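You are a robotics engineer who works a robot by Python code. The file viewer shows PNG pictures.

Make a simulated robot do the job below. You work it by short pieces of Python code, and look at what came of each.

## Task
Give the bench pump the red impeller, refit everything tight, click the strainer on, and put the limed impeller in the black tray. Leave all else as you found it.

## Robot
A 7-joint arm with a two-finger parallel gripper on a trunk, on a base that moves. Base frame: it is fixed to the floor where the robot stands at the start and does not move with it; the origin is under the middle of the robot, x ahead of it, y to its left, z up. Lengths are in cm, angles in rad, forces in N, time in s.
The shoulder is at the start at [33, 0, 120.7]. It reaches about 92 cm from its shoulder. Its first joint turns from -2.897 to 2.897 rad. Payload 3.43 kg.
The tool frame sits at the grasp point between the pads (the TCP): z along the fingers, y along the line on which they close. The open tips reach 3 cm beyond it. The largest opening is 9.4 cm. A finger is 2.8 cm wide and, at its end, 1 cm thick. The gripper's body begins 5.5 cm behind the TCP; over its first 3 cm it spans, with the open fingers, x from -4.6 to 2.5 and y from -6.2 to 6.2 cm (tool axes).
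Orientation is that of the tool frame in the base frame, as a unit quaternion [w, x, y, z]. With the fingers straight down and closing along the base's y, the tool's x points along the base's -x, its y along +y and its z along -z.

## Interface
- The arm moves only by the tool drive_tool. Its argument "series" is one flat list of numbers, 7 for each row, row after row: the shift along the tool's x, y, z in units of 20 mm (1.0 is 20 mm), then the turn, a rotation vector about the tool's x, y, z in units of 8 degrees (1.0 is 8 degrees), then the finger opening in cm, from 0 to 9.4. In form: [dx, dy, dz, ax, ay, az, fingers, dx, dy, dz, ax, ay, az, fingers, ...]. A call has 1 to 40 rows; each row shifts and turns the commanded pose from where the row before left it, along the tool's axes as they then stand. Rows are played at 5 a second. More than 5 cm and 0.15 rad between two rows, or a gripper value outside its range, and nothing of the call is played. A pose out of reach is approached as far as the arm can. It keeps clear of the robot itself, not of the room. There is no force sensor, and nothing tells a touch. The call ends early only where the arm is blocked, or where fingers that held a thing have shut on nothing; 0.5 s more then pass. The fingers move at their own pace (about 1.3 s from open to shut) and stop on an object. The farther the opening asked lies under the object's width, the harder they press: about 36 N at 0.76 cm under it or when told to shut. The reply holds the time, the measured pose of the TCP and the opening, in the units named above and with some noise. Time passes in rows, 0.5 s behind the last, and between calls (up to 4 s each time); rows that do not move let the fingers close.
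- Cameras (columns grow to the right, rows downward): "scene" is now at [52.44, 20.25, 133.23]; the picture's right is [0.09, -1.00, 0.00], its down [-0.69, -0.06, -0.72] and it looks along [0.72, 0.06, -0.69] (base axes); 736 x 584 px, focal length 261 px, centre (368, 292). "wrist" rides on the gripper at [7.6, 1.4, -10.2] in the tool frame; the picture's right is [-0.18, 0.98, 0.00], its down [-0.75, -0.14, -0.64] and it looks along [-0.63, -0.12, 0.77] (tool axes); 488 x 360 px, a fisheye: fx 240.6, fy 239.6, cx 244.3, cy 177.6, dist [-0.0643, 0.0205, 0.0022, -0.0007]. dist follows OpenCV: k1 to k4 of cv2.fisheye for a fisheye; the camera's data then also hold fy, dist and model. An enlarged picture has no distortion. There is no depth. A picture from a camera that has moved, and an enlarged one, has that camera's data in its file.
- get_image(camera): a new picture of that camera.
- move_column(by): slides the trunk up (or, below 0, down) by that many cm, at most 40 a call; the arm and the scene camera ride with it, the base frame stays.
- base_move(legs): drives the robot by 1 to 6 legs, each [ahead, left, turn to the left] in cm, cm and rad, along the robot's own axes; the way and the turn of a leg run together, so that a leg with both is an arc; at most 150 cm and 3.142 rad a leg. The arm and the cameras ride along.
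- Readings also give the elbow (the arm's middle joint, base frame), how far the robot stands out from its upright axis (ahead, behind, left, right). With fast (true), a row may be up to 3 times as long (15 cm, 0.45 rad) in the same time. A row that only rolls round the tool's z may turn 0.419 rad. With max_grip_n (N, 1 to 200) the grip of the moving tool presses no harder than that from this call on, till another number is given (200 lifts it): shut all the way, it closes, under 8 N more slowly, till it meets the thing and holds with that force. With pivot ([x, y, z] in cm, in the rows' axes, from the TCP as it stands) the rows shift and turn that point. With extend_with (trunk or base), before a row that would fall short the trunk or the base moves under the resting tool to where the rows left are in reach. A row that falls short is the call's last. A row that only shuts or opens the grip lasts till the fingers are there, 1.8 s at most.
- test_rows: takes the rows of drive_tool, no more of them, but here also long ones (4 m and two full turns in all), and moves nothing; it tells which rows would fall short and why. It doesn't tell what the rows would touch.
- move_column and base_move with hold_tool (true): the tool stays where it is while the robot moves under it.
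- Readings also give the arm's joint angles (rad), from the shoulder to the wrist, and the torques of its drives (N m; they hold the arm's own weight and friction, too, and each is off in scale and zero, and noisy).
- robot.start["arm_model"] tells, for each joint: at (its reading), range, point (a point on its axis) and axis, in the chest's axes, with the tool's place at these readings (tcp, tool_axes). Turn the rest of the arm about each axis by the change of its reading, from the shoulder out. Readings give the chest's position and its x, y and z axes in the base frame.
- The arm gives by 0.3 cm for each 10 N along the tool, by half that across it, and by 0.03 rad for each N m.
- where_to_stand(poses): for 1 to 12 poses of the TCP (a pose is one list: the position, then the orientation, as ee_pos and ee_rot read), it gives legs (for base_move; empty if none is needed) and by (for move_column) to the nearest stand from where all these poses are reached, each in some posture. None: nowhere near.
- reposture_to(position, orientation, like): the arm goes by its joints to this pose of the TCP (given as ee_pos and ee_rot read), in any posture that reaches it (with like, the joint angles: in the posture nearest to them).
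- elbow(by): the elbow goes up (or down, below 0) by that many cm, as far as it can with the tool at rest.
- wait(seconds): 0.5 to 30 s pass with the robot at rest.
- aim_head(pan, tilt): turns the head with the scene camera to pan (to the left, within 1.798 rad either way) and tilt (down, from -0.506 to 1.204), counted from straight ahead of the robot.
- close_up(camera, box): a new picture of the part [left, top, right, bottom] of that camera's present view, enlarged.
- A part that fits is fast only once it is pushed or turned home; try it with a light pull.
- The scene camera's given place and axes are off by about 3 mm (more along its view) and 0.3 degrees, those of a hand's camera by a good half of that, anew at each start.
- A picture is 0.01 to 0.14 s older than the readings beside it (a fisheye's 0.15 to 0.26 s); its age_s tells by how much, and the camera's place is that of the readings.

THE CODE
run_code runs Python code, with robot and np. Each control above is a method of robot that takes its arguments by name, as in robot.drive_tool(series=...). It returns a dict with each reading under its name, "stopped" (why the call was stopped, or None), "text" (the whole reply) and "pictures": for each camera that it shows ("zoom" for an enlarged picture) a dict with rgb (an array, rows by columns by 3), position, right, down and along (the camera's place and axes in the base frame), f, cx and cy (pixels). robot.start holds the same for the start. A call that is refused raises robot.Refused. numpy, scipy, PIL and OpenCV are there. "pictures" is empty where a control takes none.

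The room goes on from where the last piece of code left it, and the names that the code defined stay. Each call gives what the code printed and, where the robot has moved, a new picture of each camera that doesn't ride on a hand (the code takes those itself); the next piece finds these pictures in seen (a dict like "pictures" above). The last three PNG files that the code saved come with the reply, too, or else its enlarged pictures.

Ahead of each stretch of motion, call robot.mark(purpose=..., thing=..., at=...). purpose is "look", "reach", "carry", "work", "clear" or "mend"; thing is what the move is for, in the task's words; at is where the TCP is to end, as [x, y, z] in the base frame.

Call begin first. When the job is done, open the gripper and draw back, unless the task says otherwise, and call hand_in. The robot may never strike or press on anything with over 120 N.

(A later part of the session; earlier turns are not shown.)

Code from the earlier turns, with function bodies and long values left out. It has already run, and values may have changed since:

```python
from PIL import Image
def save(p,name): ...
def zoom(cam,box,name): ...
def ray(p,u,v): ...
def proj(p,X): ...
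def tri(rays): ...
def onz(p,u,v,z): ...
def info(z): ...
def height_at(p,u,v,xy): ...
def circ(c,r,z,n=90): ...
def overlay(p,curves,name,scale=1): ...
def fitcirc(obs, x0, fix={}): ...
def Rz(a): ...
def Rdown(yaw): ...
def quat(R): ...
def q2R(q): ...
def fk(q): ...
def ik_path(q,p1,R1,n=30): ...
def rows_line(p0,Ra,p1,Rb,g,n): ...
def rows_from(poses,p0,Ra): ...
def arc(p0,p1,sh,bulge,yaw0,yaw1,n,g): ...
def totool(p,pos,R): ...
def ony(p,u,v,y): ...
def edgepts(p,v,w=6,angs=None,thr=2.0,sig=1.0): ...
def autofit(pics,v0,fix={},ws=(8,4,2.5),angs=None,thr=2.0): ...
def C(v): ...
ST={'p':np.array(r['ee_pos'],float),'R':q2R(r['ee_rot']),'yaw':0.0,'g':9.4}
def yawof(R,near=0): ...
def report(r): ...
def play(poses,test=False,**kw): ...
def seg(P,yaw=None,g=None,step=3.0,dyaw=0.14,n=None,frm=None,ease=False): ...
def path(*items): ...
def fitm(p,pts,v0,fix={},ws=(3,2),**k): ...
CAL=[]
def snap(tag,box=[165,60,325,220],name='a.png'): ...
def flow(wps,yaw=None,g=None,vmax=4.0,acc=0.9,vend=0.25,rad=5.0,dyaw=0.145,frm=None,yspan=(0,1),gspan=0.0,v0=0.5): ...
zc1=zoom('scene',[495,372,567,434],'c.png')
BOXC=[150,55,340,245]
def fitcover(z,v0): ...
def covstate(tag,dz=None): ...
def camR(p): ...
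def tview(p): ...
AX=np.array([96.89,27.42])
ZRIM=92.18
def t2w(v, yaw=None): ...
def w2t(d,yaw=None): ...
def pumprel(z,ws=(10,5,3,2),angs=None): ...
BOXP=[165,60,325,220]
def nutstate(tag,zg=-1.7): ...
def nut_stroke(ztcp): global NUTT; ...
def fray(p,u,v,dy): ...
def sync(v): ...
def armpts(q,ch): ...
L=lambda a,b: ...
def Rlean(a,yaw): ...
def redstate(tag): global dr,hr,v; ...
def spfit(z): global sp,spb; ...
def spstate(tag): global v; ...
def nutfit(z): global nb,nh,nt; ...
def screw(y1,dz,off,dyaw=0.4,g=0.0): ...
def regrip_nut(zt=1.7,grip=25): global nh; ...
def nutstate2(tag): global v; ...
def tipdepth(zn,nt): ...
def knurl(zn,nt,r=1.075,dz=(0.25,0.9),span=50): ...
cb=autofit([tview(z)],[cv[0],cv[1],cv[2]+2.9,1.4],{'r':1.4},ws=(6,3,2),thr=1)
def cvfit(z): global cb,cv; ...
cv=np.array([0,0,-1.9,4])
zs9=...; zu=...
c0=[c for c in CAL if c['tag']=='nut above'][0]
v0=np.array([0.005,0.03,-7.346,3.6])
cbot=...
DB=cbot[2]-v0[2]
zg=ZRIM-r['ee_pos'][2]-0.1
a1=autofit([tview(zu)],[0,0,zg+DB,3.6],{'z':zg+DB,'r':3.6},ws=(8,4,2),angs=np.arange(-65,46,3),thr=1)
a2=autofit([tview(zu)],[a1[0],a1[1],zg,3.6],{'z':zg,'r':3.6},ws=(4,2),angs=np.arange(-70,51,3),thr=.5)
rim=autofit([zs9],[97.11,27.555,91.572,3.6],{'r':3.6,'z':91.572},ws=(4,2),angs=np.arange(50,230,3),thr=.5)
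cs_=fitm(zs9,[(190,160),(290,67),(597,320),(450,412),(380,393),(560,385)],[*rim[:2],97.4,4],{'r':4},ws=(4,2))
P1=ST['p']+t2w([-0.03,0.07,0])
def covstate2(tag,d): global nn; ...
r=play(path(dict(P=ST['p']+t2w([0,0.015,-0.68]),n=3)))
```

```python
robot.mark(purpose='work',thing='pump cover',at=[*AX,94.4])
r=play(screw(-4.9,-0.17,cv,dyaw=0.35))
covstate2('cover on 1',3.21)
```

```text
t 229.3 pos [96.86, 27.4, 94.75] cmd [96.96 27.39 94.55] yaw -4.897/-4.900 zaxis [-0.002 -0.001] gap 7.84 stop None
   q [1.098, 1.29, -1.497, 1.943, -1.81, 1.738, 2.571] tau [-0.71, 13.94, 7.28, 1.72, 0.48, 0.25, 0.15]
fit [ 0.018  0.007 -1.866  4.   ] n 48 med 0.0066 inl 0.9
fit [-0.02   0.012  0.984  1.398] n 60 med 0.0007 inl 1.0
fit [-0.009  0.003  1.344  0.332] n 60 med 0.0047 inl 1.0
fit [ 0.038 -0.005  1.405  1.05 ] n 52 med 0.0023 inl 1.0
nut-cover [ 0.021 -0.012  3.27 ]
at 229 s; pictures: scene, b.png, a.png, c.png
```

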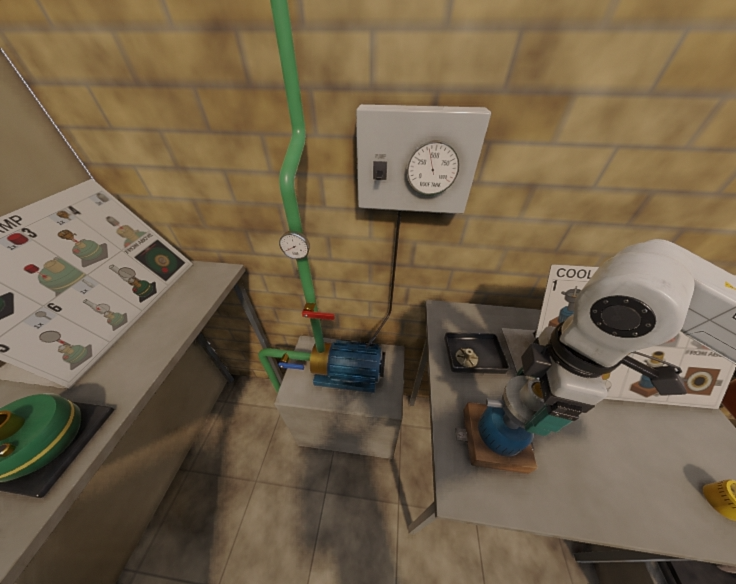

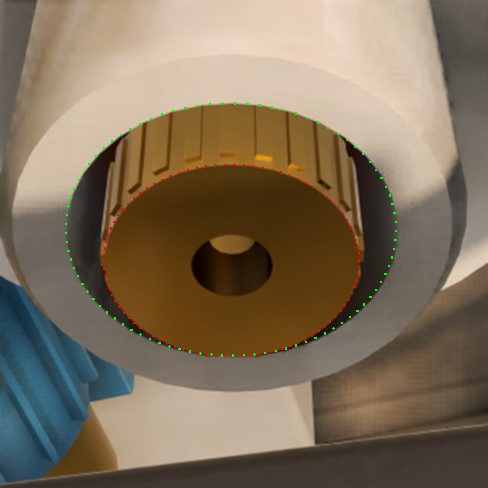

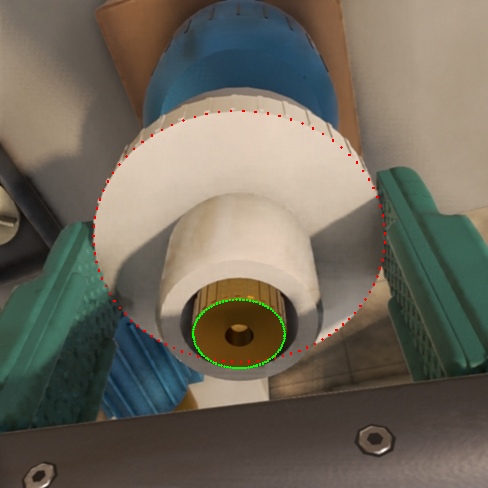

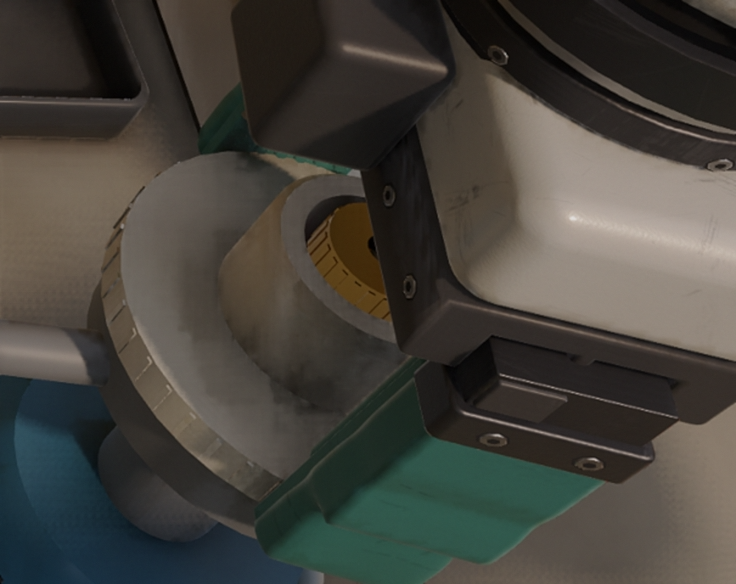

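```python
c0=[c for c in CAL if c['tag']=='cover gripped'][0]
cv0=autofit([tview(c0['z'])],[0,0,-1.66,4],{'r':4},ws=(8,4,2.5,2),thr=1);nn0=autofit([tview(c0['z'])],[0,0,1.88,1.05],{'r':1.05},ws=(5,3,2),thr=1);print('orig',(nn0-cv0)[:3])
def regrip_cov(dz,grip):
    return play(path(dict(g=9.4,n=1),dict(P=ST['p']+[0,0,dz],yaw=0.6,dyaw=0.4),dict(n=1),dict(g=0.0,n=1)),max_grip_n=grip)
r=regrip_cov(0.08,25);cv=np.array([0,0,-1.75,4]);covstate2('cover regrip',3.27)
r=play(screw(-3.9,-0.215,cv));covstate2('cover on 2',3.48)
for k in range(4):
    if r['joint torques'][6]>0.33 or r['stopped']: break
    r=play(screw(ST['yaw']-0.25,-0.012,cv,dyaw=0.125))
covstate2('cover on 2',3.52)
```

```text
fit [-0.008 -0.004 -1.653  4.   ] n 47 med 0.0085 inl 0.89
fit [-0.054  0.041  1.863  1.05 ] n 45 med 0.003 inl 0.98
orig [-0.04620859  0.04461103  3.51529891]
t 234.2 pos [96.94, 27.49, 94.68] cmd [96.96 27.39 94.63] yaw 0.599/0.600 zaxis [-0.002 -0.001] gap 7.91 stop None
   q [1.079, 1.56, -1.714, 1.937, -1.632, 1.443, -2.88] tau [-0.94, 15.33, 8.32, 0.26, 0.67, -0.09, 0.13]
fit [ 0.037  0.006 -1.768  4.   ] n 44 med 0.0074 inl 0.95
fit [0.009 0.013 1.082 1.396] n 56 med 0.0038 inl 0.96
fit [ 0.065 -0.004  1.502  0.332] n 59 med 0.0001 inl 1.0
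fit [ 4.900e-02 -1.000e-03  1.483e+00  1.050e+00] n 57 med 0.0012 inl 1.0
nut-cover [ 0.011 -0.007  3.251]
t 237.1 pos [96.86, 27.42, 94.44] cmd [96.9  27.39 94.42] yaw -3.902/-3.900 zaxis [0.001 0.002] gap 7.91 stop None
   q [1.1, 1.377, -1.574, 1.943, -1.754, 1.639, 1.599] tau [0.14, 16.24, 8.62, 1.51, 0.48, 0.13, 0.12]
fit [ 4.100e-02 -2.000e-03 -1.767e+00  4.000e+00] n 42 med 0.0073 inl 0.95
fit [0.007 0.017 1.083 1.396] n 41 med 0.0033 inl 0.98
fit [0.063 0.    1.713 0.332] n 59 med 0.0018 inl 1.0
fit [0.04  0.005 1.687 1.05 ] n 54 med 0.0012 inl 1.0
nut-cover [-1.000e-03  7.000e-03  3.455e+00]
t 238.0 pos [96.87, 27.43, 94.43] cmd [96.91 27.39 94.4 ] yaw -4.154/-4.150 zaxis [ 0.004 -0.   ] gap 7.91 stop None
   q [1.1, 1.363, -1.564, 1.943, -1.765, 1.653, 1.848] tau [-0.64, 14.76, 8.63, 1.47, 0.63, 0.09, 0.2]
t 238.7 pos [96.87, 27.43, 94.41] cmd [96.92 27.4  94.39] yaw -4.404/-4.400 zaxis [0.003 0.   ] gap 7.91 stop None
   q [1.1, 1.335, -1.543, 1.944, -1.784, 1.681, 2.091] tau [-0.3, 15.1, 8.88, 2.11, 0.64, 0.06, 0.21]
t 239.4 pos [96.89, 27.44, 94.4] cmd [96.93 27.4  94.38] yaw -4.656/-4.650 zaxis [ 0.004 -0.001] gap 7.91 stop None
   q [1.1, 1.319, -1.531, 1.944, -1.794, 1.698, 2.339] tau [-0.03, 15.25, 8.89, 1.98, 0.62, 0.03, 0.18]
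t 240.1 pos [96.9, 27.43, 94.39] cmd [96.94 27.4  94.37] yaw -4.902/-4.900 zaxis [0. 0.] gap 7.91 stop None
   q [1.1, 1.3, -1.517, 1.944, -1.806, 1.717, 2.58] tau [-0.47, 14.49, 8.98, 1.69, 0.69, 0.01, 0.17]
fit [ 3.200e-02  3.000e-03 -1.765e+00  4.000e+00] n 46 med 0.0099 inl 0.93
fit [1.000e-03 2.000e-02 1.085e+00 1.397e+00] n 44 med 0.0055 inl 0.98
fit [0.057 0.006 1.755 0.332] n 60 med 0.0025 inl 1.0
fit [0.038 0.01  1.735 1.05 ] n 56 med 0.0019 inl 1.0
nut-cover [0.006 0.007 3.5  ]
at 240 s; pictures: scene, b.png, a.png, c.png
```

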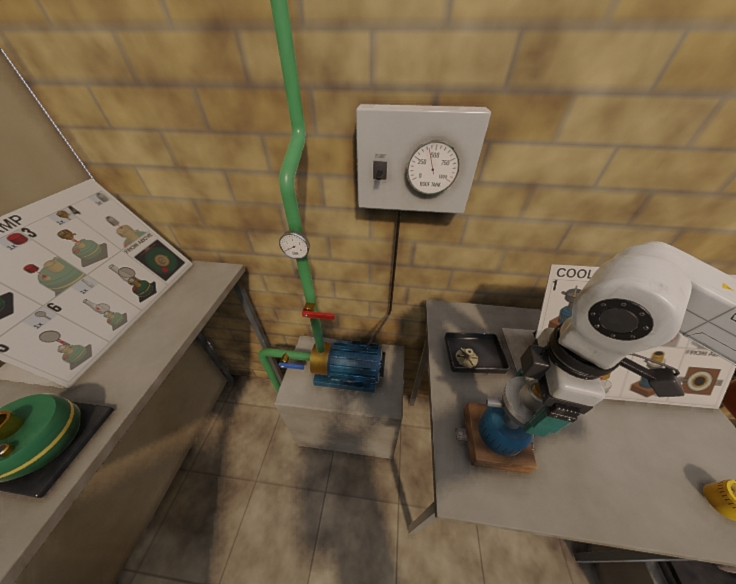

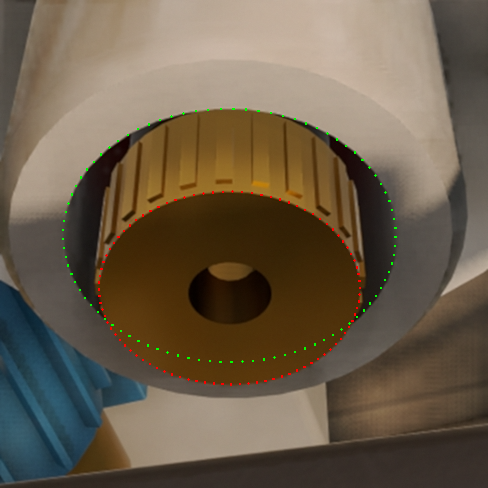

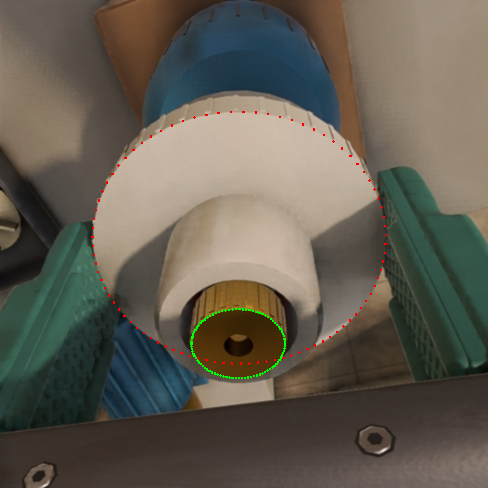

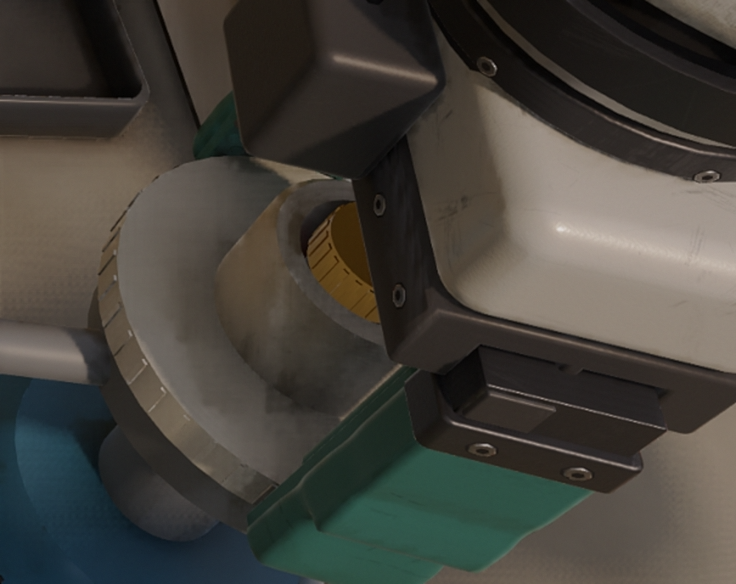

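```python
r=play(path(dict(g=9.4,n=1),dict(P=ST['p']+[0,0,-0.02],yaw=-1.75,dyaw=0.4),dict(n=1),dict(g=0.0,n=1)),max_grip_n=25)
cv=np.array([0,0,-1.75,4]);covstate2('cover regrip 2',3.5)
def cstrip(): return robot.close_up(camera='wrist',box=[205,75,285,155])['pictures']['zoom']['rgb'][70:220]
STRIP=[cstrip()]
r=play(screw(-2.55,-0.04,cv,dyaw=0.2));STRIP.append(cstrip())
for k in range(10):
    if r['joint torques'][6]>0.36 or r['stopped']: break
    r=play(screw(ST['yaw']-0.18,-0.008,cv,dyaw=0.09));STRIP.append(cstrip())
covstate2('cover on 3',3.56)
Image.fromarray(np.vstack(STRIP)).save('a.png')
```

```text
t 243.7 pos [96.9, 27.47, 94.32] cmd [96.94 27.4  94.35] yaw -1.751/-1.750 zaxis [ 0.004 -0.002] gap 7.92 stop None
   q [1.091, 1.494, -1.67, 1.941, -1.681, 1.503, -0.534] tau [-0.76, 15.3, 8.68, 0.99, 0.63, -0.28, 0.1]
fit [-0.007  0.004 -1.763  4.   ] n 50 med 0.0062 inl 0.92
fit [-0.056  0.004  1.087  1.4  ] n 40 med 0.0053 inl 0.98
fit [-0.022 -0.008  1.737  0.332] n 60 med 0.0023 inl 1.0
fit [-0.005 -0.01   1.756  1.05 ] n 53 med 0.0012 inl 1.0
nut-cover [ 3.000e-03 -1.400e-02  3.519e+00]
t 245.0 pos [96.91, 27.48, 94.29] cmd [96.94 27.39 94.31] yaw -2.555/-2.550 zaxis [ 0.001 -0.002] gap 7.88 stop None
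   q [1.093, 1.454, -1.639, 1.939, -1.707, 1.55, 0.267] tau [-0.4, 15.51, 8.94, 1.03, 0.71, 0.07, 0.12]
t 245.7 pos [96.91, 27.48, 94.28] cmd [96.94 27.39 94.3 ] yaw -2.735/-2.730 zaxis [ 0.    -0.002] gap 7.88 stop None
   q [1.094, 1.447, -1.635, 1.939, -1.71, 1.557, 0.442] tau [-0.14, 15.82, 8.92, 0.73, 0.68, -0.08, 0.14]
t 246.4 pos [96.92, 27.47, 94.27] cmd [96.94 27.39 94.29] yaw -2.909/-2.910 zaxis [-0.002 -0.   ] gap 7.88 stop None
   q [1.096, 1.429, -1.618, 1.939, -1.721, 1.58, 0.614] tau [-0.51, 14.96, 8.36, 1.16, 0.73, -0.06, 0.26]
t 247.2 pos [96.88, 27.42, 94.26] cmd [96.94 27.39 94.28] yaw -3.090/-3.090 zaxis [0. 0.] gap 7.88 stop None
   q [1.096, 1.422, -1.611, 1.939, -1.724, 1.587, 0.794] tau [-0.26, 15.03, 9.09, 1.19, 0.66, -0.04, 0.28]
t 248.3 pos [96.88, 27.42, 94.25] cmd [96.94 27.39 94.28] yaw -3.264/-3.270 zaxis [0.    0.002] gap 7.88 stop None
   q [1.098, 1.414, -1.606, 1.939, -1.73, 1.593, 0.965] tau [-0.48, 15.86, 9.97, 1.42, 0.89, -0.19, 0.43]
fit [-0.018  0.    -1.757  4.   ] n 45 med 0.0074 inl 0.93
fit [-0.052  0.023  1.093  1.398] n 37 med 0.0048 inl 0.97
fit [-0.032  0.014  1.803  0.332] n 59 med 0.0023 inl 1.0
fit [-0.018  0.009  1.82   1.05 ] n 56 med 0.0005 inl 1.0
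nut-cover [0.    0.009 3.577]
at 248 s; pictures: scene, b.png, c.png, a.png
```

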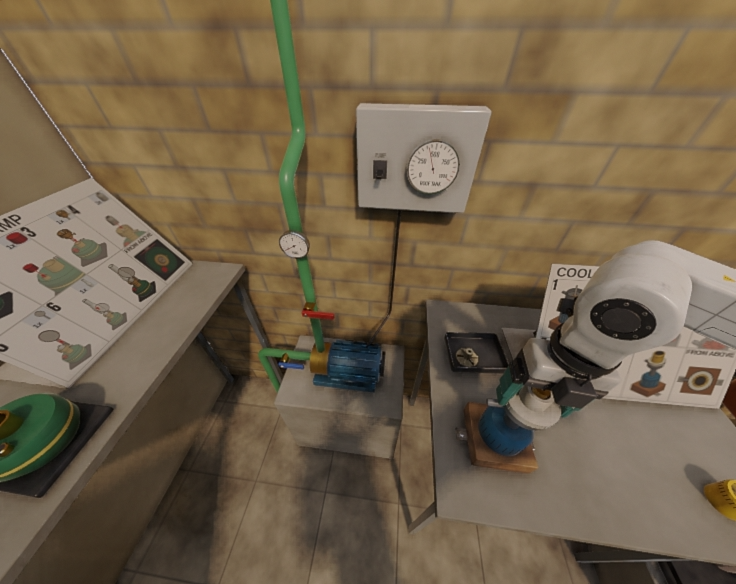

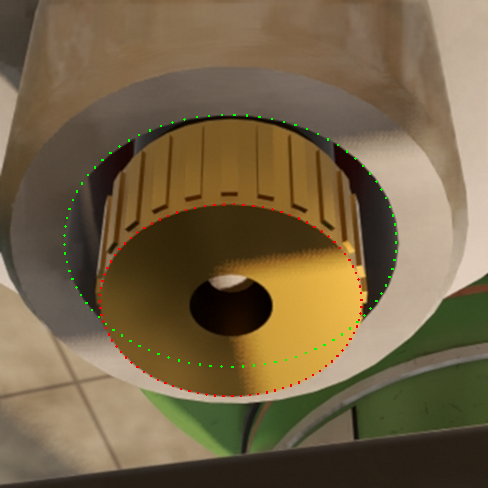

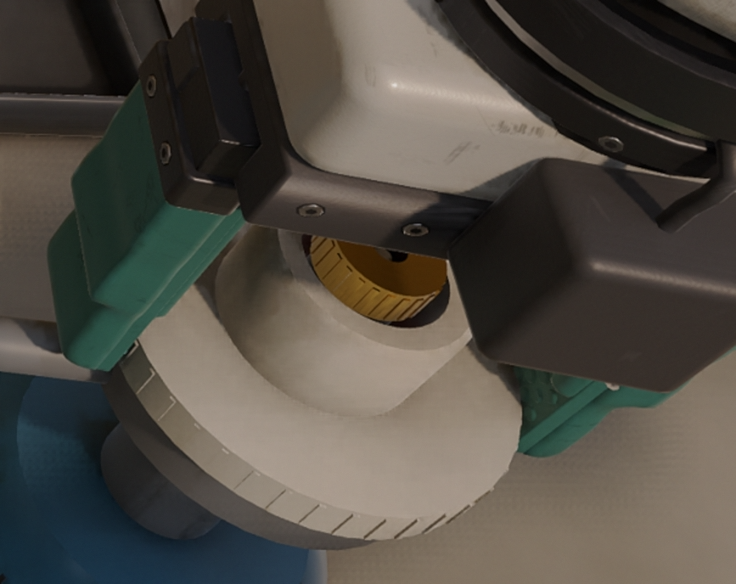

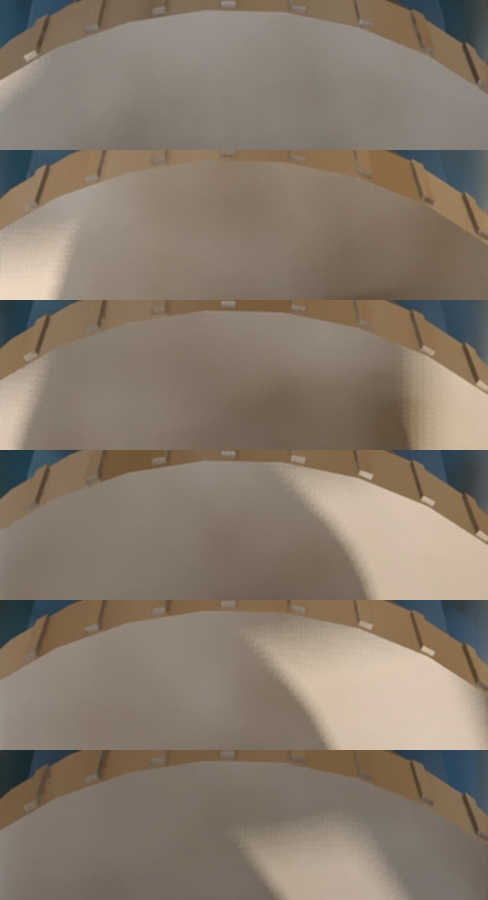

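```python
def cstrip(): return robot.close_up(camera='wrist',box=[205,75,285,155])['pictures']['zoom']['rgb'][50:170]
STRIP=[cstrip()]
for k in range(6):
    r=play(screw(ST['yaw']-0.06,-0.002,cv,dyaw=0.06));STRIP.append(cstrip())
    if r['joint torques'][6]>0.75 or r['stopped']: break
covstate2('cover on 4',3.58)
Image.fromarray(np.vstack(STRIP)).save('a.png')
```

```text
t 248.9 pos [96.88, 27.42, 94.25] cmd [96.94 27.38 94.27] yaw -3.322/-3.330 zaxis [-0.002  0.002] gap 7.88 stop None
   q [1.096, 1.412, -1.604, 1.937, -1.73, 1.597, 1.023] tau [-0.86, 16.01, 10.84, 0.19, 0.54, -0.6, 0.38]
t 249.4 pos [97.15, 27.33, 94.27] cmd [96.94 27.38 94.27] yaw -3.378/-3.390 zaxis [-0.004  0.002] gap 7.91 stop None
   q [1.096, 1.408, -1.6, 1.932, -1.73, 1.599, 1.073] tau [-0.82, 15.35, 10.22, 1.34, 1.2, -0.24, 0.71]
t 249.9 pos [97.1, 27.34, 94.29] cmd [96.94 27.38 94.27] yaw -3.443/-3.450 zaxis [0.    0.002] gap 7.9 stop None
   q [1.094, 1.407, -1.599, 1.936, -1.733, 1.604, 1.14] tau [-1.12, 14.65, 10.43, 1.33, 1.31, -0.73, 0.73]
t 250.4 pos [97.2, 27.29, 94.3] cmd [96.94 27.38 94.27] yaw -3.483/-3.510 zaxis [-0.002  0.   ] gap 7.89 stop None
   q [1.096, 1.405, -1.597, 1.934, -1.735, 1.604, 1.178] tau [-1.05, 14.95, 9.32, 2.83, 1.89, -0.12, 1.09]
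fit [-0.222 -0.008 -1.785  4.   ] n 42 med 0.0064 inl 0.88
fit [-0.299  0.011  1.065  1.389] n 36 med 0.0095 inl 0.97
fit [-2.240e-01 -1.000e-03  1.795e+00  3.320e-01] n 59 med 0.0021 inl 1.0
fit [-0.231 -0.     1.788  1.05 ] n 57 med 0.0007 inl 1.0
nut-cover [-0.009  0.007  3.573]
at 250 s; pictures: scene, b.png, c.png, a.png
```

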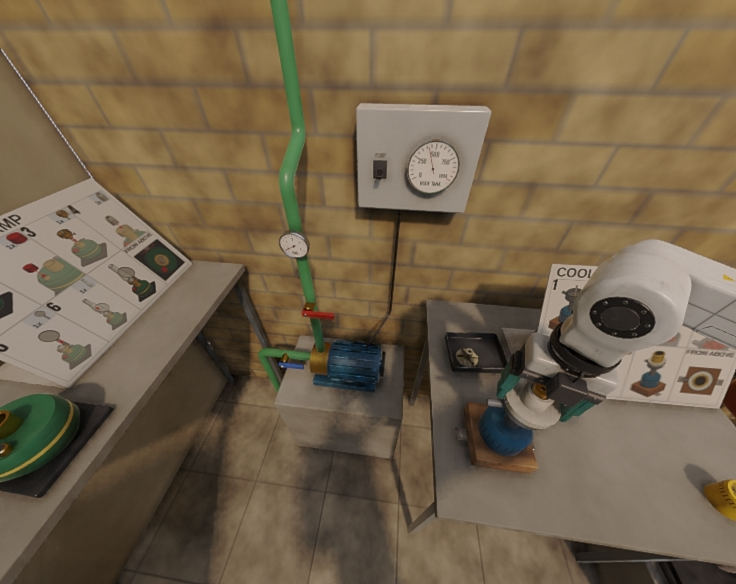

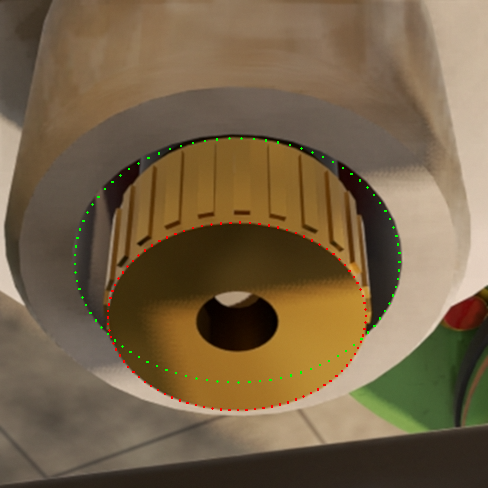

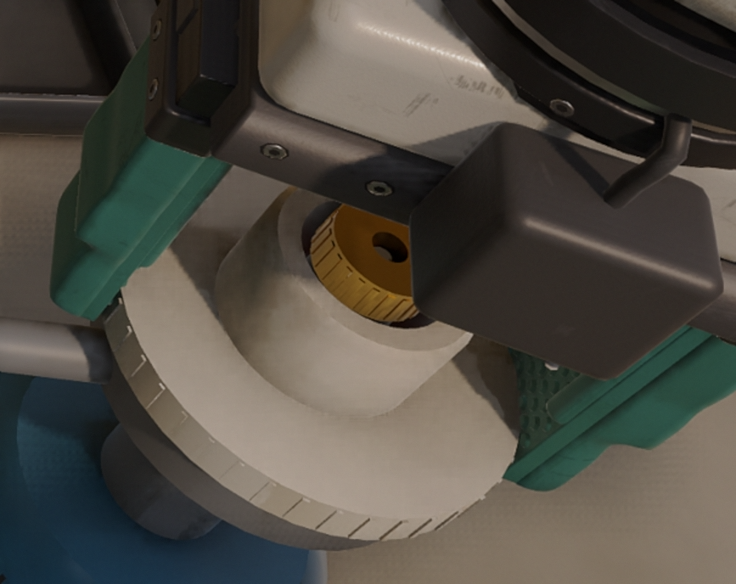

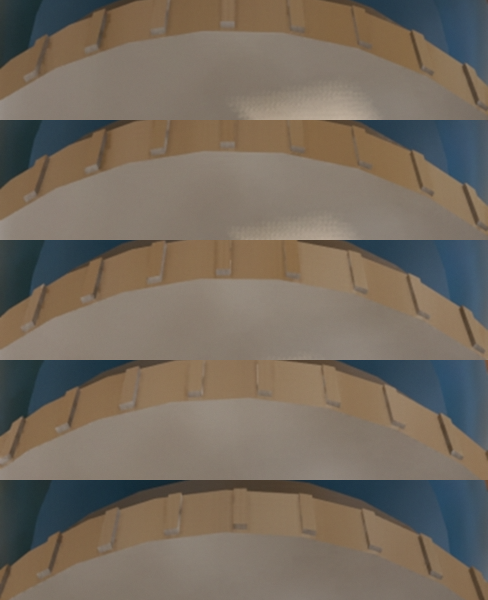

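```python
robot.mark(purpose='clear',thing='pump cover',at=[*AX,102])
r=play([(ST['p'],ST['R'],9.4)])
cv=np.array([0,0,-1.75,4]);covstate2('cover done',3.58)
ZCOV=ZRIM+4.0-3.58
ST['p']=np.array([*AX,ZCOV])-t2w(cv);print(ST['p'])
robot.mark(purpose='reach',thing='strainer',at=[89.85,-11.12,78.0])
ps=flow([[ST['p'][0],ST['p'][1],103],[93.5,10,101.5],[89.85,-11.12,92],[89.85,-11.12,82.4]],rad=[2.5,8,6],vend=0.08,yaw=-1.57,yspan=(0.12,0.78),g=7.5,gspan=0.35)
t=play(ps,test=True);print(len(ps),t)
if t.startswith('every'):
    r=play(ps)
    z=snap('above strainer 2',box=[180,65,310,195])
    g=w2t(np.array([89.85,-11.12,78.3])-np.array(r['ee_pos']))
    s1=autofit([tview(z)],[*g,2],{'r':2},ws=(10,6,3,2))
    overlay(tview(z),[C(s1)],'a.png')
    zc3=zoom('scene',[495,372,567,434],'b.png')
```

```text
t 251.4 pos [97.07, 27.48, 94.37] cmd [96.94 27.38 94.27] yaw -3.516/-3.510 zaxis [-0.002  0.   ] gap 9.38 stop None
   q [1.094, 1.405, -1.595, 1.937, -1.735, 1.607, 1.215] tau [0.1, 15.17, 9.32, 1.88, 0.89, 0.07, 0.21]
fit [-0.068 -0.086 -1.849  4.   ] n 43 med 0.0083 inl 0.93
fit [-0.107 -0.07   1.001  1.397] n 39 med 0.0046 inl 0.95
fit [-0.069 -0.082  1.731  0.332] n 60 med 0.0023 inl 1.0
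fit [-0.076 -0.082  1.725  1.05 ] n 60 med 0.002 inl 1.0
nut-cover [-0.008  0.004  3.574]
[96.9845397  27.47613796 94.44926457]
21 every row is in reach
t 255.9 pos [89.73, -11.12, 82.35] cmd [ 89.85 -11.12  82.4 ] yaw -1.572/-1.570 zaxis [0.001 0.004] gap 7.5 stop None
   q [1.641, 1.299, -1.7, 1.285, -1.796, 1.372, -1.885] tau [-0.74, 19.92, 8.36, 2.3, 0.89, -0.1, 0.15]
fit [ 0.013 -0.072 -4.13   2.   ] n 60 med 0.0045 inl 1.0
at 256 s; pictures: scene, c.png, a.png, b.png
```

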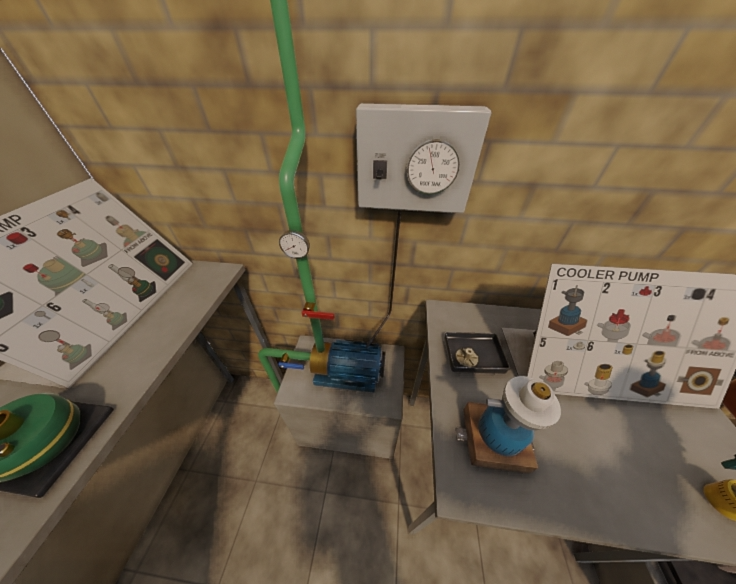

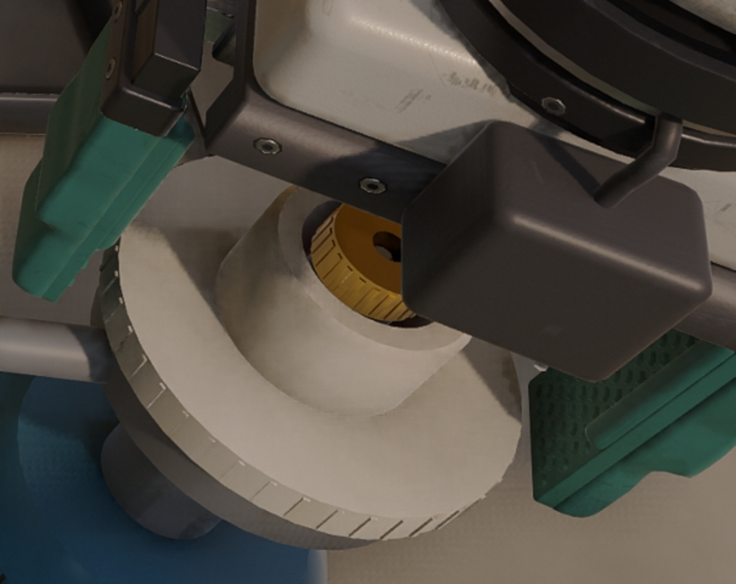

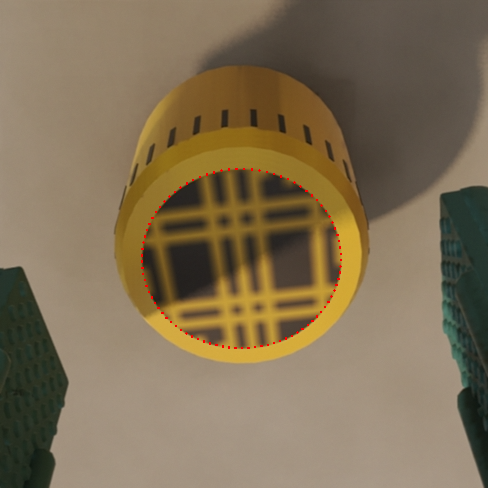

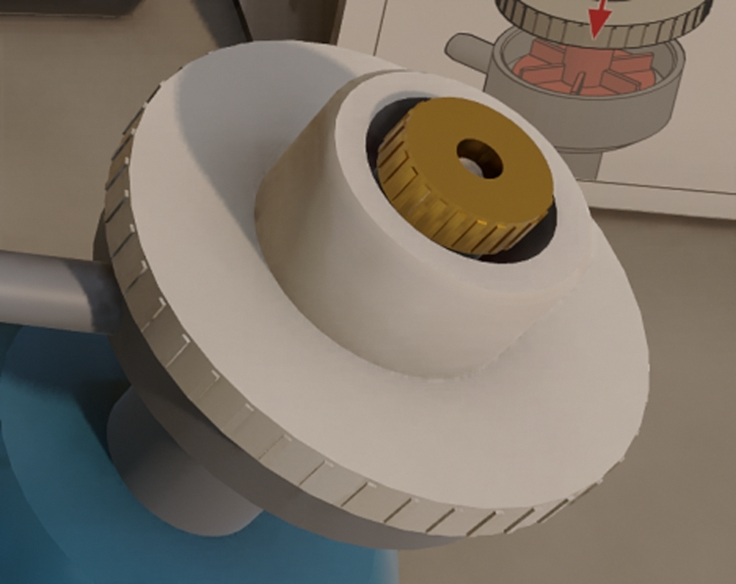

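```python
for zz in [zc1,zc3]:
    a=autofit([zz],[97.113,27.555,95.58,1.05],{'r':1.05,'z':95.58},ws=(8,4,2),thr=1)
    b=autofit([zz],[*a[:2],94.87,1.4],{'r':1.4,'x':a[0],'y':a[1]},ws=(5,3,2),thr=1,angs=np.arange(30,230,4));print('neck top below nut top',a[2]-b[2])
tgt=ST['p']+t2w(s1)+[0,0,-0.3];print(tgt)
r=play(path(dict(P=tgt+[0,0,0.35],n=3,g=6.8),dict(P=tgt,n=1),dict(g=0.0,n=1)),max_grip_n=200)
z=snap('strainer gripped 2',box=BOXP)
s1=autofit([tview(z)],[0,0,.3,2],{'r':2},ws=(10,6,3,2))
sb=autofit([tview(z)],[s1[0],s1[1],s1[2]-4.4,2.6],{'z':s1[2]-4.4},ws=(6,3,2),angs=np.arange(-65,46,3))
overlay(tview(z),[C(s1),C(sb)],'a.png',2)
```

```text
fit [97.115 27.551 95.58   1.05 ] n 39 med 0.0021 inl 1.0
fit [97.115 27.551 94.914  1.4  ] n 50 med 0.0028 inl 1.0
neck top below nut top 0.6655891961602975
fit [97.113 27.549 95.58   1.05 ] n 43 med 0.003 inl 1.0
fit [97.113 27.549 94.915  1.4  ] n 50 med 0.003 inl 1.0
neck top below nut top 0.6650379918467593
[ 89.9223934  -11.10725313  77.97019182]
t 258.8 pos [89.97, -11.14, 78.0] cmd [ 89.92 -11.11  77.97] yaw -1.572/-1.570 zaxis [0.001 0.004] gap 5.09 stop None
   q [1.614, 1.239, -1.737, 1.204, -1.826, 1.307, -1.918] tau [-0.37, 18.22, 6.97, 1.35, 0.69, -0.1, 0.14]
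fit [0.01  0.005 0.442 2.   ] n 60 med 0.0047 inl 1.0
fit [ 1.000e-02 -3.000e-03 -3.958e+00  2.599e+00] n 36 med 0.003 inl 1.0
at 259 s; pictures: scene, a.png
```

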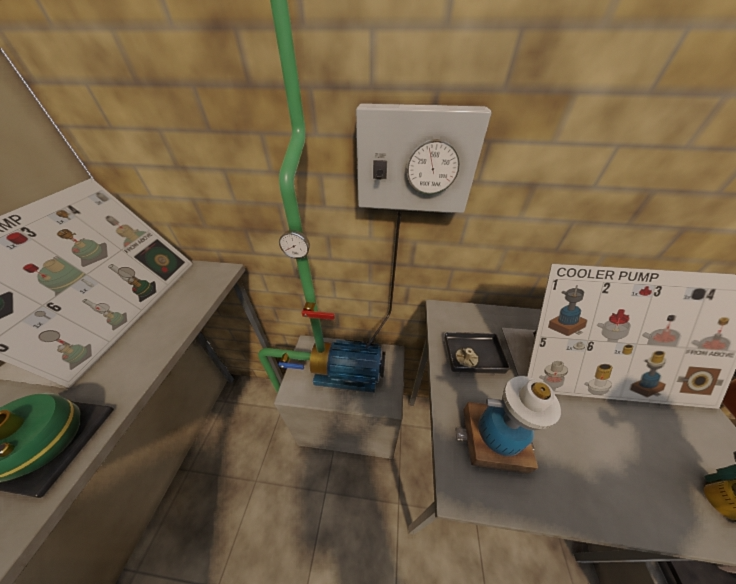

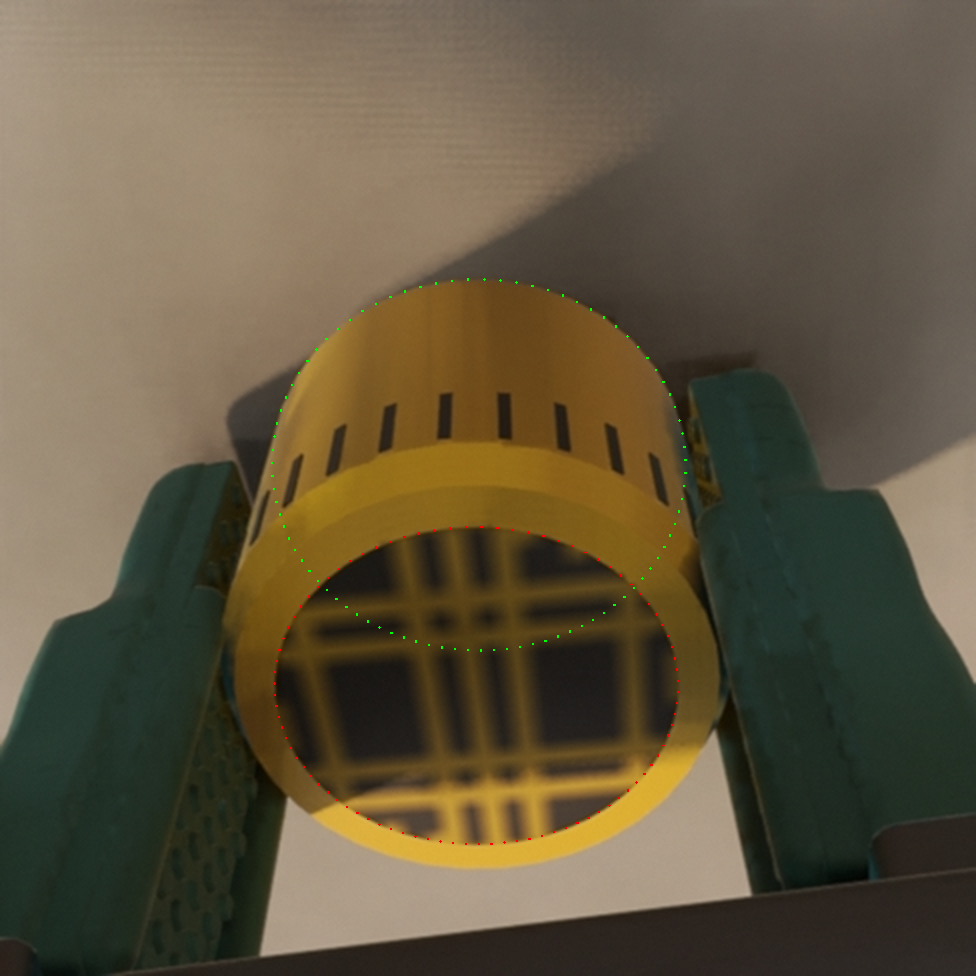

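```python
robot.mark(purpose='carry',thing='strainer',at=[*AX,96.6])
A0=np.array([*AX,0])
ps=flow([[ST['p'][0],ST['p'][1],91],[93.5,9,102.6],A0+[0,0,103.2],A0+[0,0,100.3]],rad=[6,8,2],vend=0.08)
r=play(ps)
def ststate(tag,d=None):
    global s1,sb,cv
    z=snap(tag,box=[165,50,325,210])
    s1=autofit([tview(z)],s1,{'r':2},ws=(10,6,3,2))
    sb=autofit([tview(z)],[s1[0],s1[1],s1[2]-4.4,2.6],{'z':s1[2]-4.4,'r':2.6},ws=(6,3,2),angs=np.arange(-65,46,3))
    g=w2t(np.array([*AX,ZCOV])-np.array(ST['r']['ee_pos']))
    cv=autofit([tview(z)],[*g,4],{'r':4},ws=(5,3,2),angs=np.arange(-105,96,3),thr=1)
    print('bottom-cover',(sb-cv)[:3].round(3))
    overlay(tview(z),[C(s1),C(sb),C(cv)],'a.png',2);CAL[-1]['zs']=zoom('scene',[490,355,590,435],'c.png')
ststate('strainer above')
z=CAL[0]['z'];a=autofit([tview(z)],[-0.136,0,.36,2],{'r':2});b=autofit([tview(z)],[-0.1,0,-4.1,4],{'r':4},ws=(5,3,2),angs=np.arange(-105,96,3),thr=1);print('orig',(a-b)[:3])
```

```text
t 263.2 pos [96.93, 27.34, 100.18] cmd [ 96.89  27.42 100.3 ] yaw -1.574/-1.570 zaxis [ 0.001 -0.001] gap 5.09 stop None
   q [1.091, 1.534, -1.541, 1.951, -1.593, 1.611, -0.71] tau [-0.65, 15.26, 8.84, 0.83, 0.91, -0.11, 0.1]
fit [0.005 0.008 0.44  2.   ] n 60 med 0.0005 inl 1.0
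fit [ 4.00e-03  1.00e-03 -3.96e+00  2.60e+00] n 37 med 0.0053 inl 0.97
fit [ 0.009  0.03  -7.688  4.   ] n 56 med 0.0059 inl 0.95
bottom-cover [-0.005 -0.029  3.728]
fit [-0.136 -0.005  0.361  2.   ] n 60 med 0.0003 inl 1.0
fit [-1.240e-01  4.000e-03 -4.056e+00  4.000e+00] n 48 med 0.0043 inl 1.0
orig [-0.0118775  -0.00945238  4.41690868]
at 263 s; pictures: scene, a.png, c.png
```

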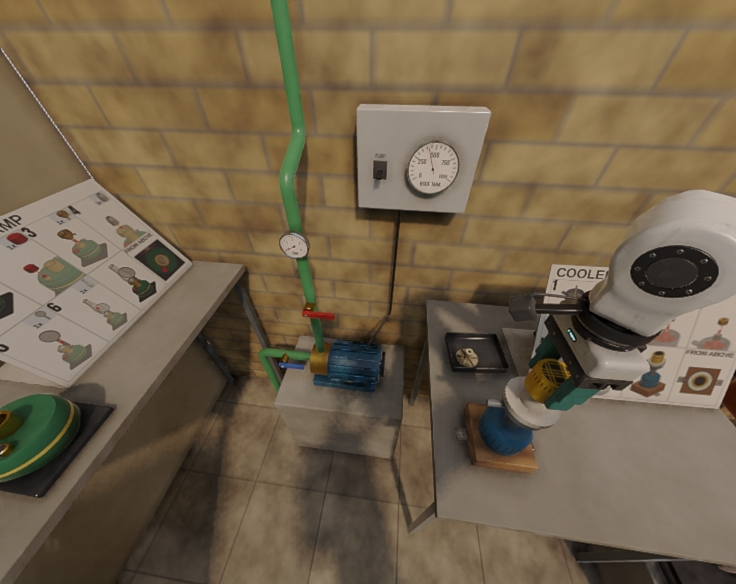

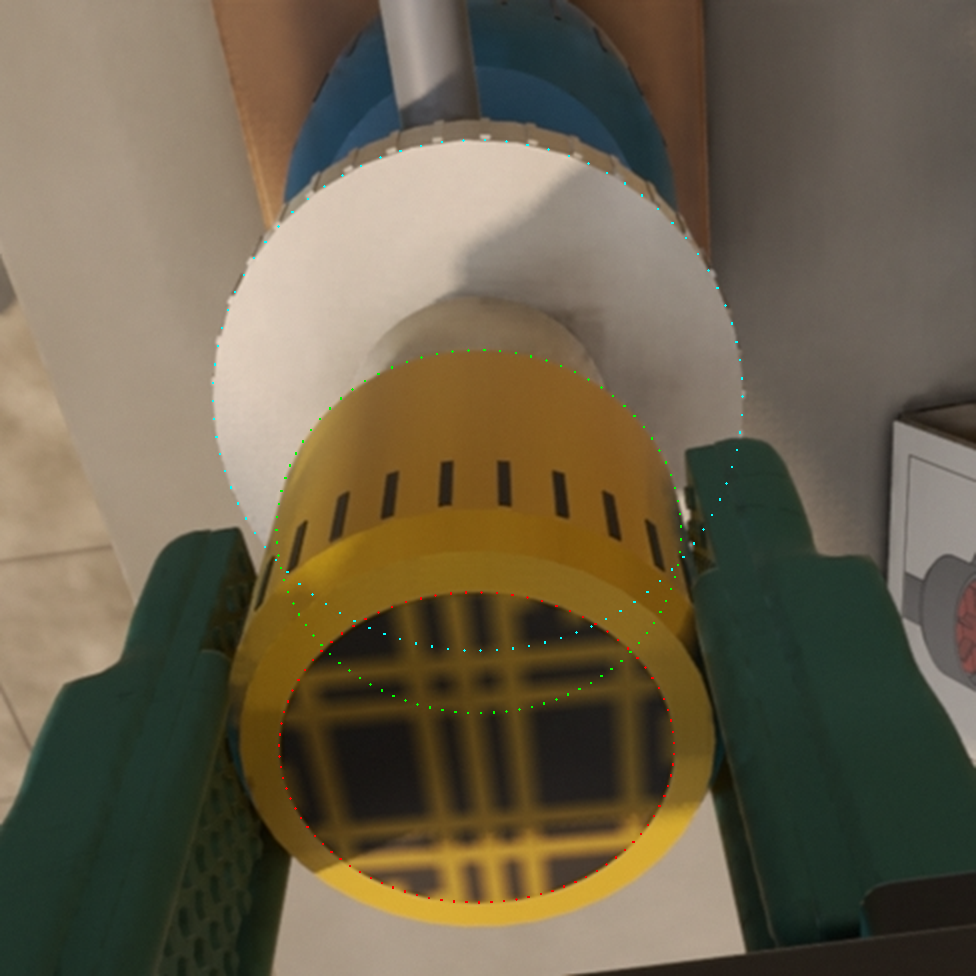

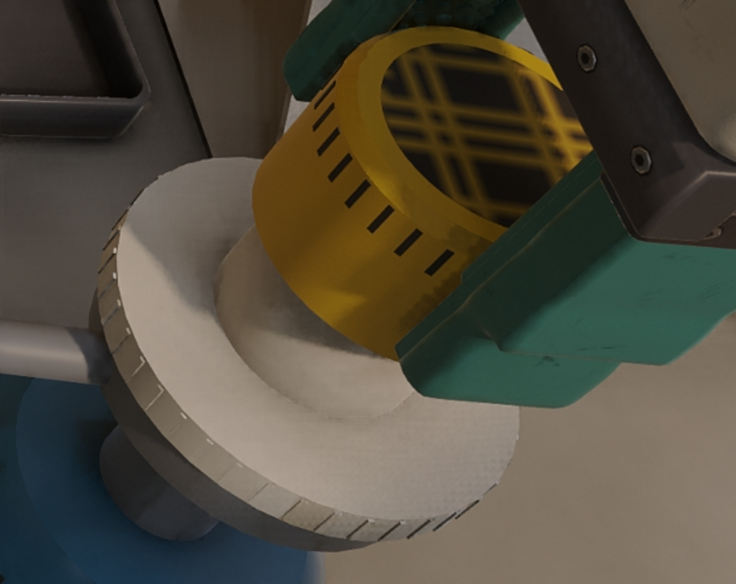

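```python
robot.mark(purpose='work',thing='strainer',at=[*AX,96.56])
P1=ST['p']+t2w([0.005,0.025,0]);PH=P1-[0,0,3.72]
r=play(path(dict(P=P1-[0,0,1.2],n=3),dict(P=P1-[0,0,3.1],n=3),dict(P=PH-[0,0,0.4],n=4)))
ststate('strainer pressed')
```

```text
t 265.4 pos [96.83, 27.52, 96.53] cmd [96.86 27.42 96.18] yaw -1.574/-1.570 zaxis [0.001 0.004] gap 5.09 stop None
   q [1.094, 1.487, -1.606, 1.946, -1.662, 1.566, -0.714] tau [-1.21, 13.36, 4.56, 1.33, 0.4, 0.01, 0.19]
fit [0.006 0.008 0.441 2.   ] n 60 med 0.0004 inl 1.0
fit [ 0.007  0.    -3.959  2.6  ] n 36 med 0.0055 inl 1.0
fit [-0.008  0.006 -4.013  4.   ] n 51 med 0.0075 inl 0.98
bottom-cover [ 0.015 -0.005  0.054]
at 265 s; pictures: scene, a.png, c.png
```

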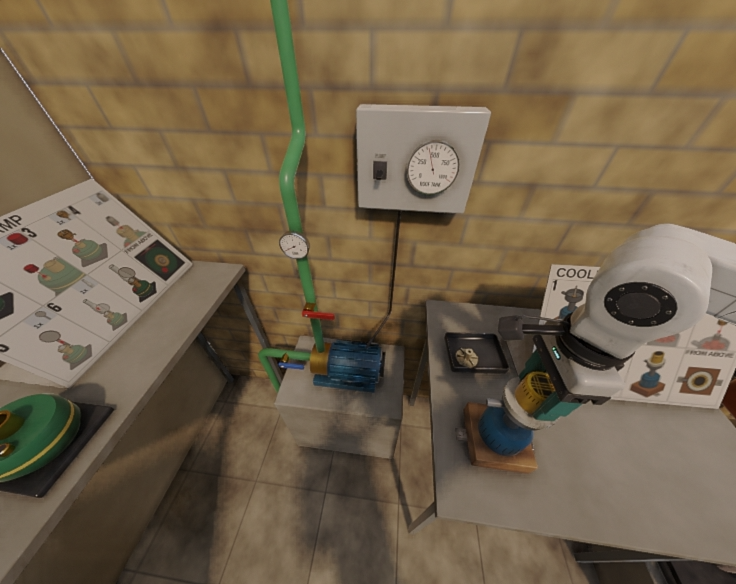

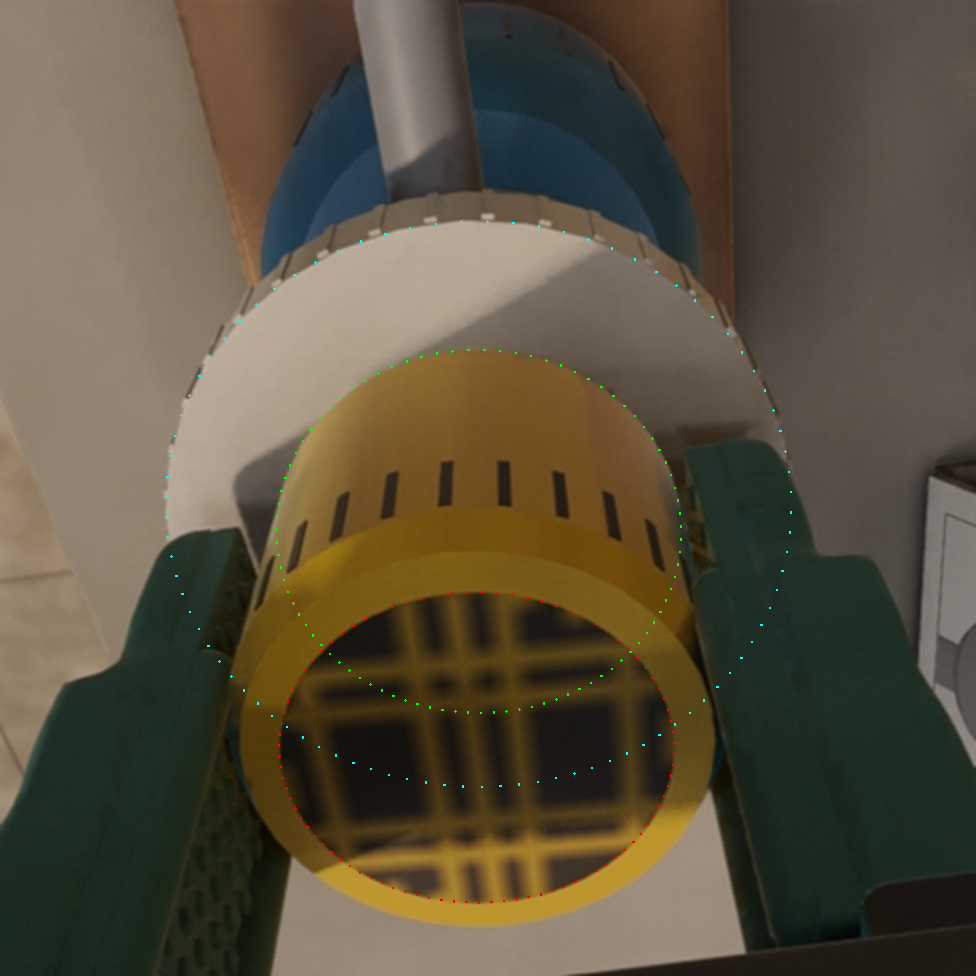

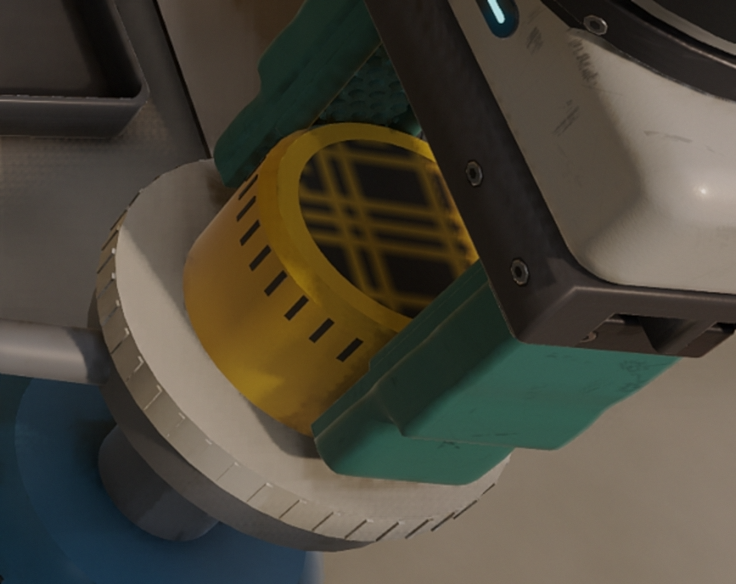

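```python
r=play(path(dict(P=PH-[0,0,0.85],n=3)))
ststate('strainer pressed 2');dpress=(sb-cv)[2]
if not r['stopped']:
    r=play(path(dict(P=PH+[0,0,0.0],n=3),dict(P=PH+[0,0,0.2],n=2)))
    ststate('strainer pulled')
```

```text
t 266.2 pos [96.83, 27.52, 96.52] cmd [96.86 27.42 95.73] yaw -1.574/-1.570 zaxis [0.001 0.004] gap 5.09 stop None
   q [1.094, 1.487, -1.606, 1.946, -1.662, 1.566, -0.714] tau [-0.07, 9.67, 1.13, 1.17, -0.43, -0.25, 0.22]
fit [0.004 0.008 0.44  2.   ] n 60 med 0.0024 inl 1.0
fit [ 5.00e-03  1.00e-03 -3.96e+00  2.60e+00] n 36 med 0.0029 inl 1.0
fit [-0.006  0.004 -4.     4.   ] n 49 med 0.0072 inl 1.0
bottom-cover [ 0.012 -0.003  0.04 ]
t 267.3 pos [96.83, 27.52, 96.53] cmd [96.86 27.42 96.78] yaw -1.574/-1.570 zaxis [0.001 0.004] gap 5.09 stop None
   q [1.096, 1.489, -1.606, 1.948, -1.66, 1.564, -0.714] tau [-0.47, 16.64, 8.8, 1.72, 1.52, 0.52, 0.15]
fit [0.007 0.006 0.444 2.   ] n 60 med 0.0025 inl 1.0
fit [ 6.000e-03  2.000e-03 -3.956e+00  2.600e+00] n 36 med 0.0004 inl 1.0
fit [-0.011  0.008 -4.022  4.   ] n 50 med 0.0077 inl 0.98
bottom-cover [ 0.017 -0.006  0.066]
at 267 s; pictures: scene, a.png, c.png
```

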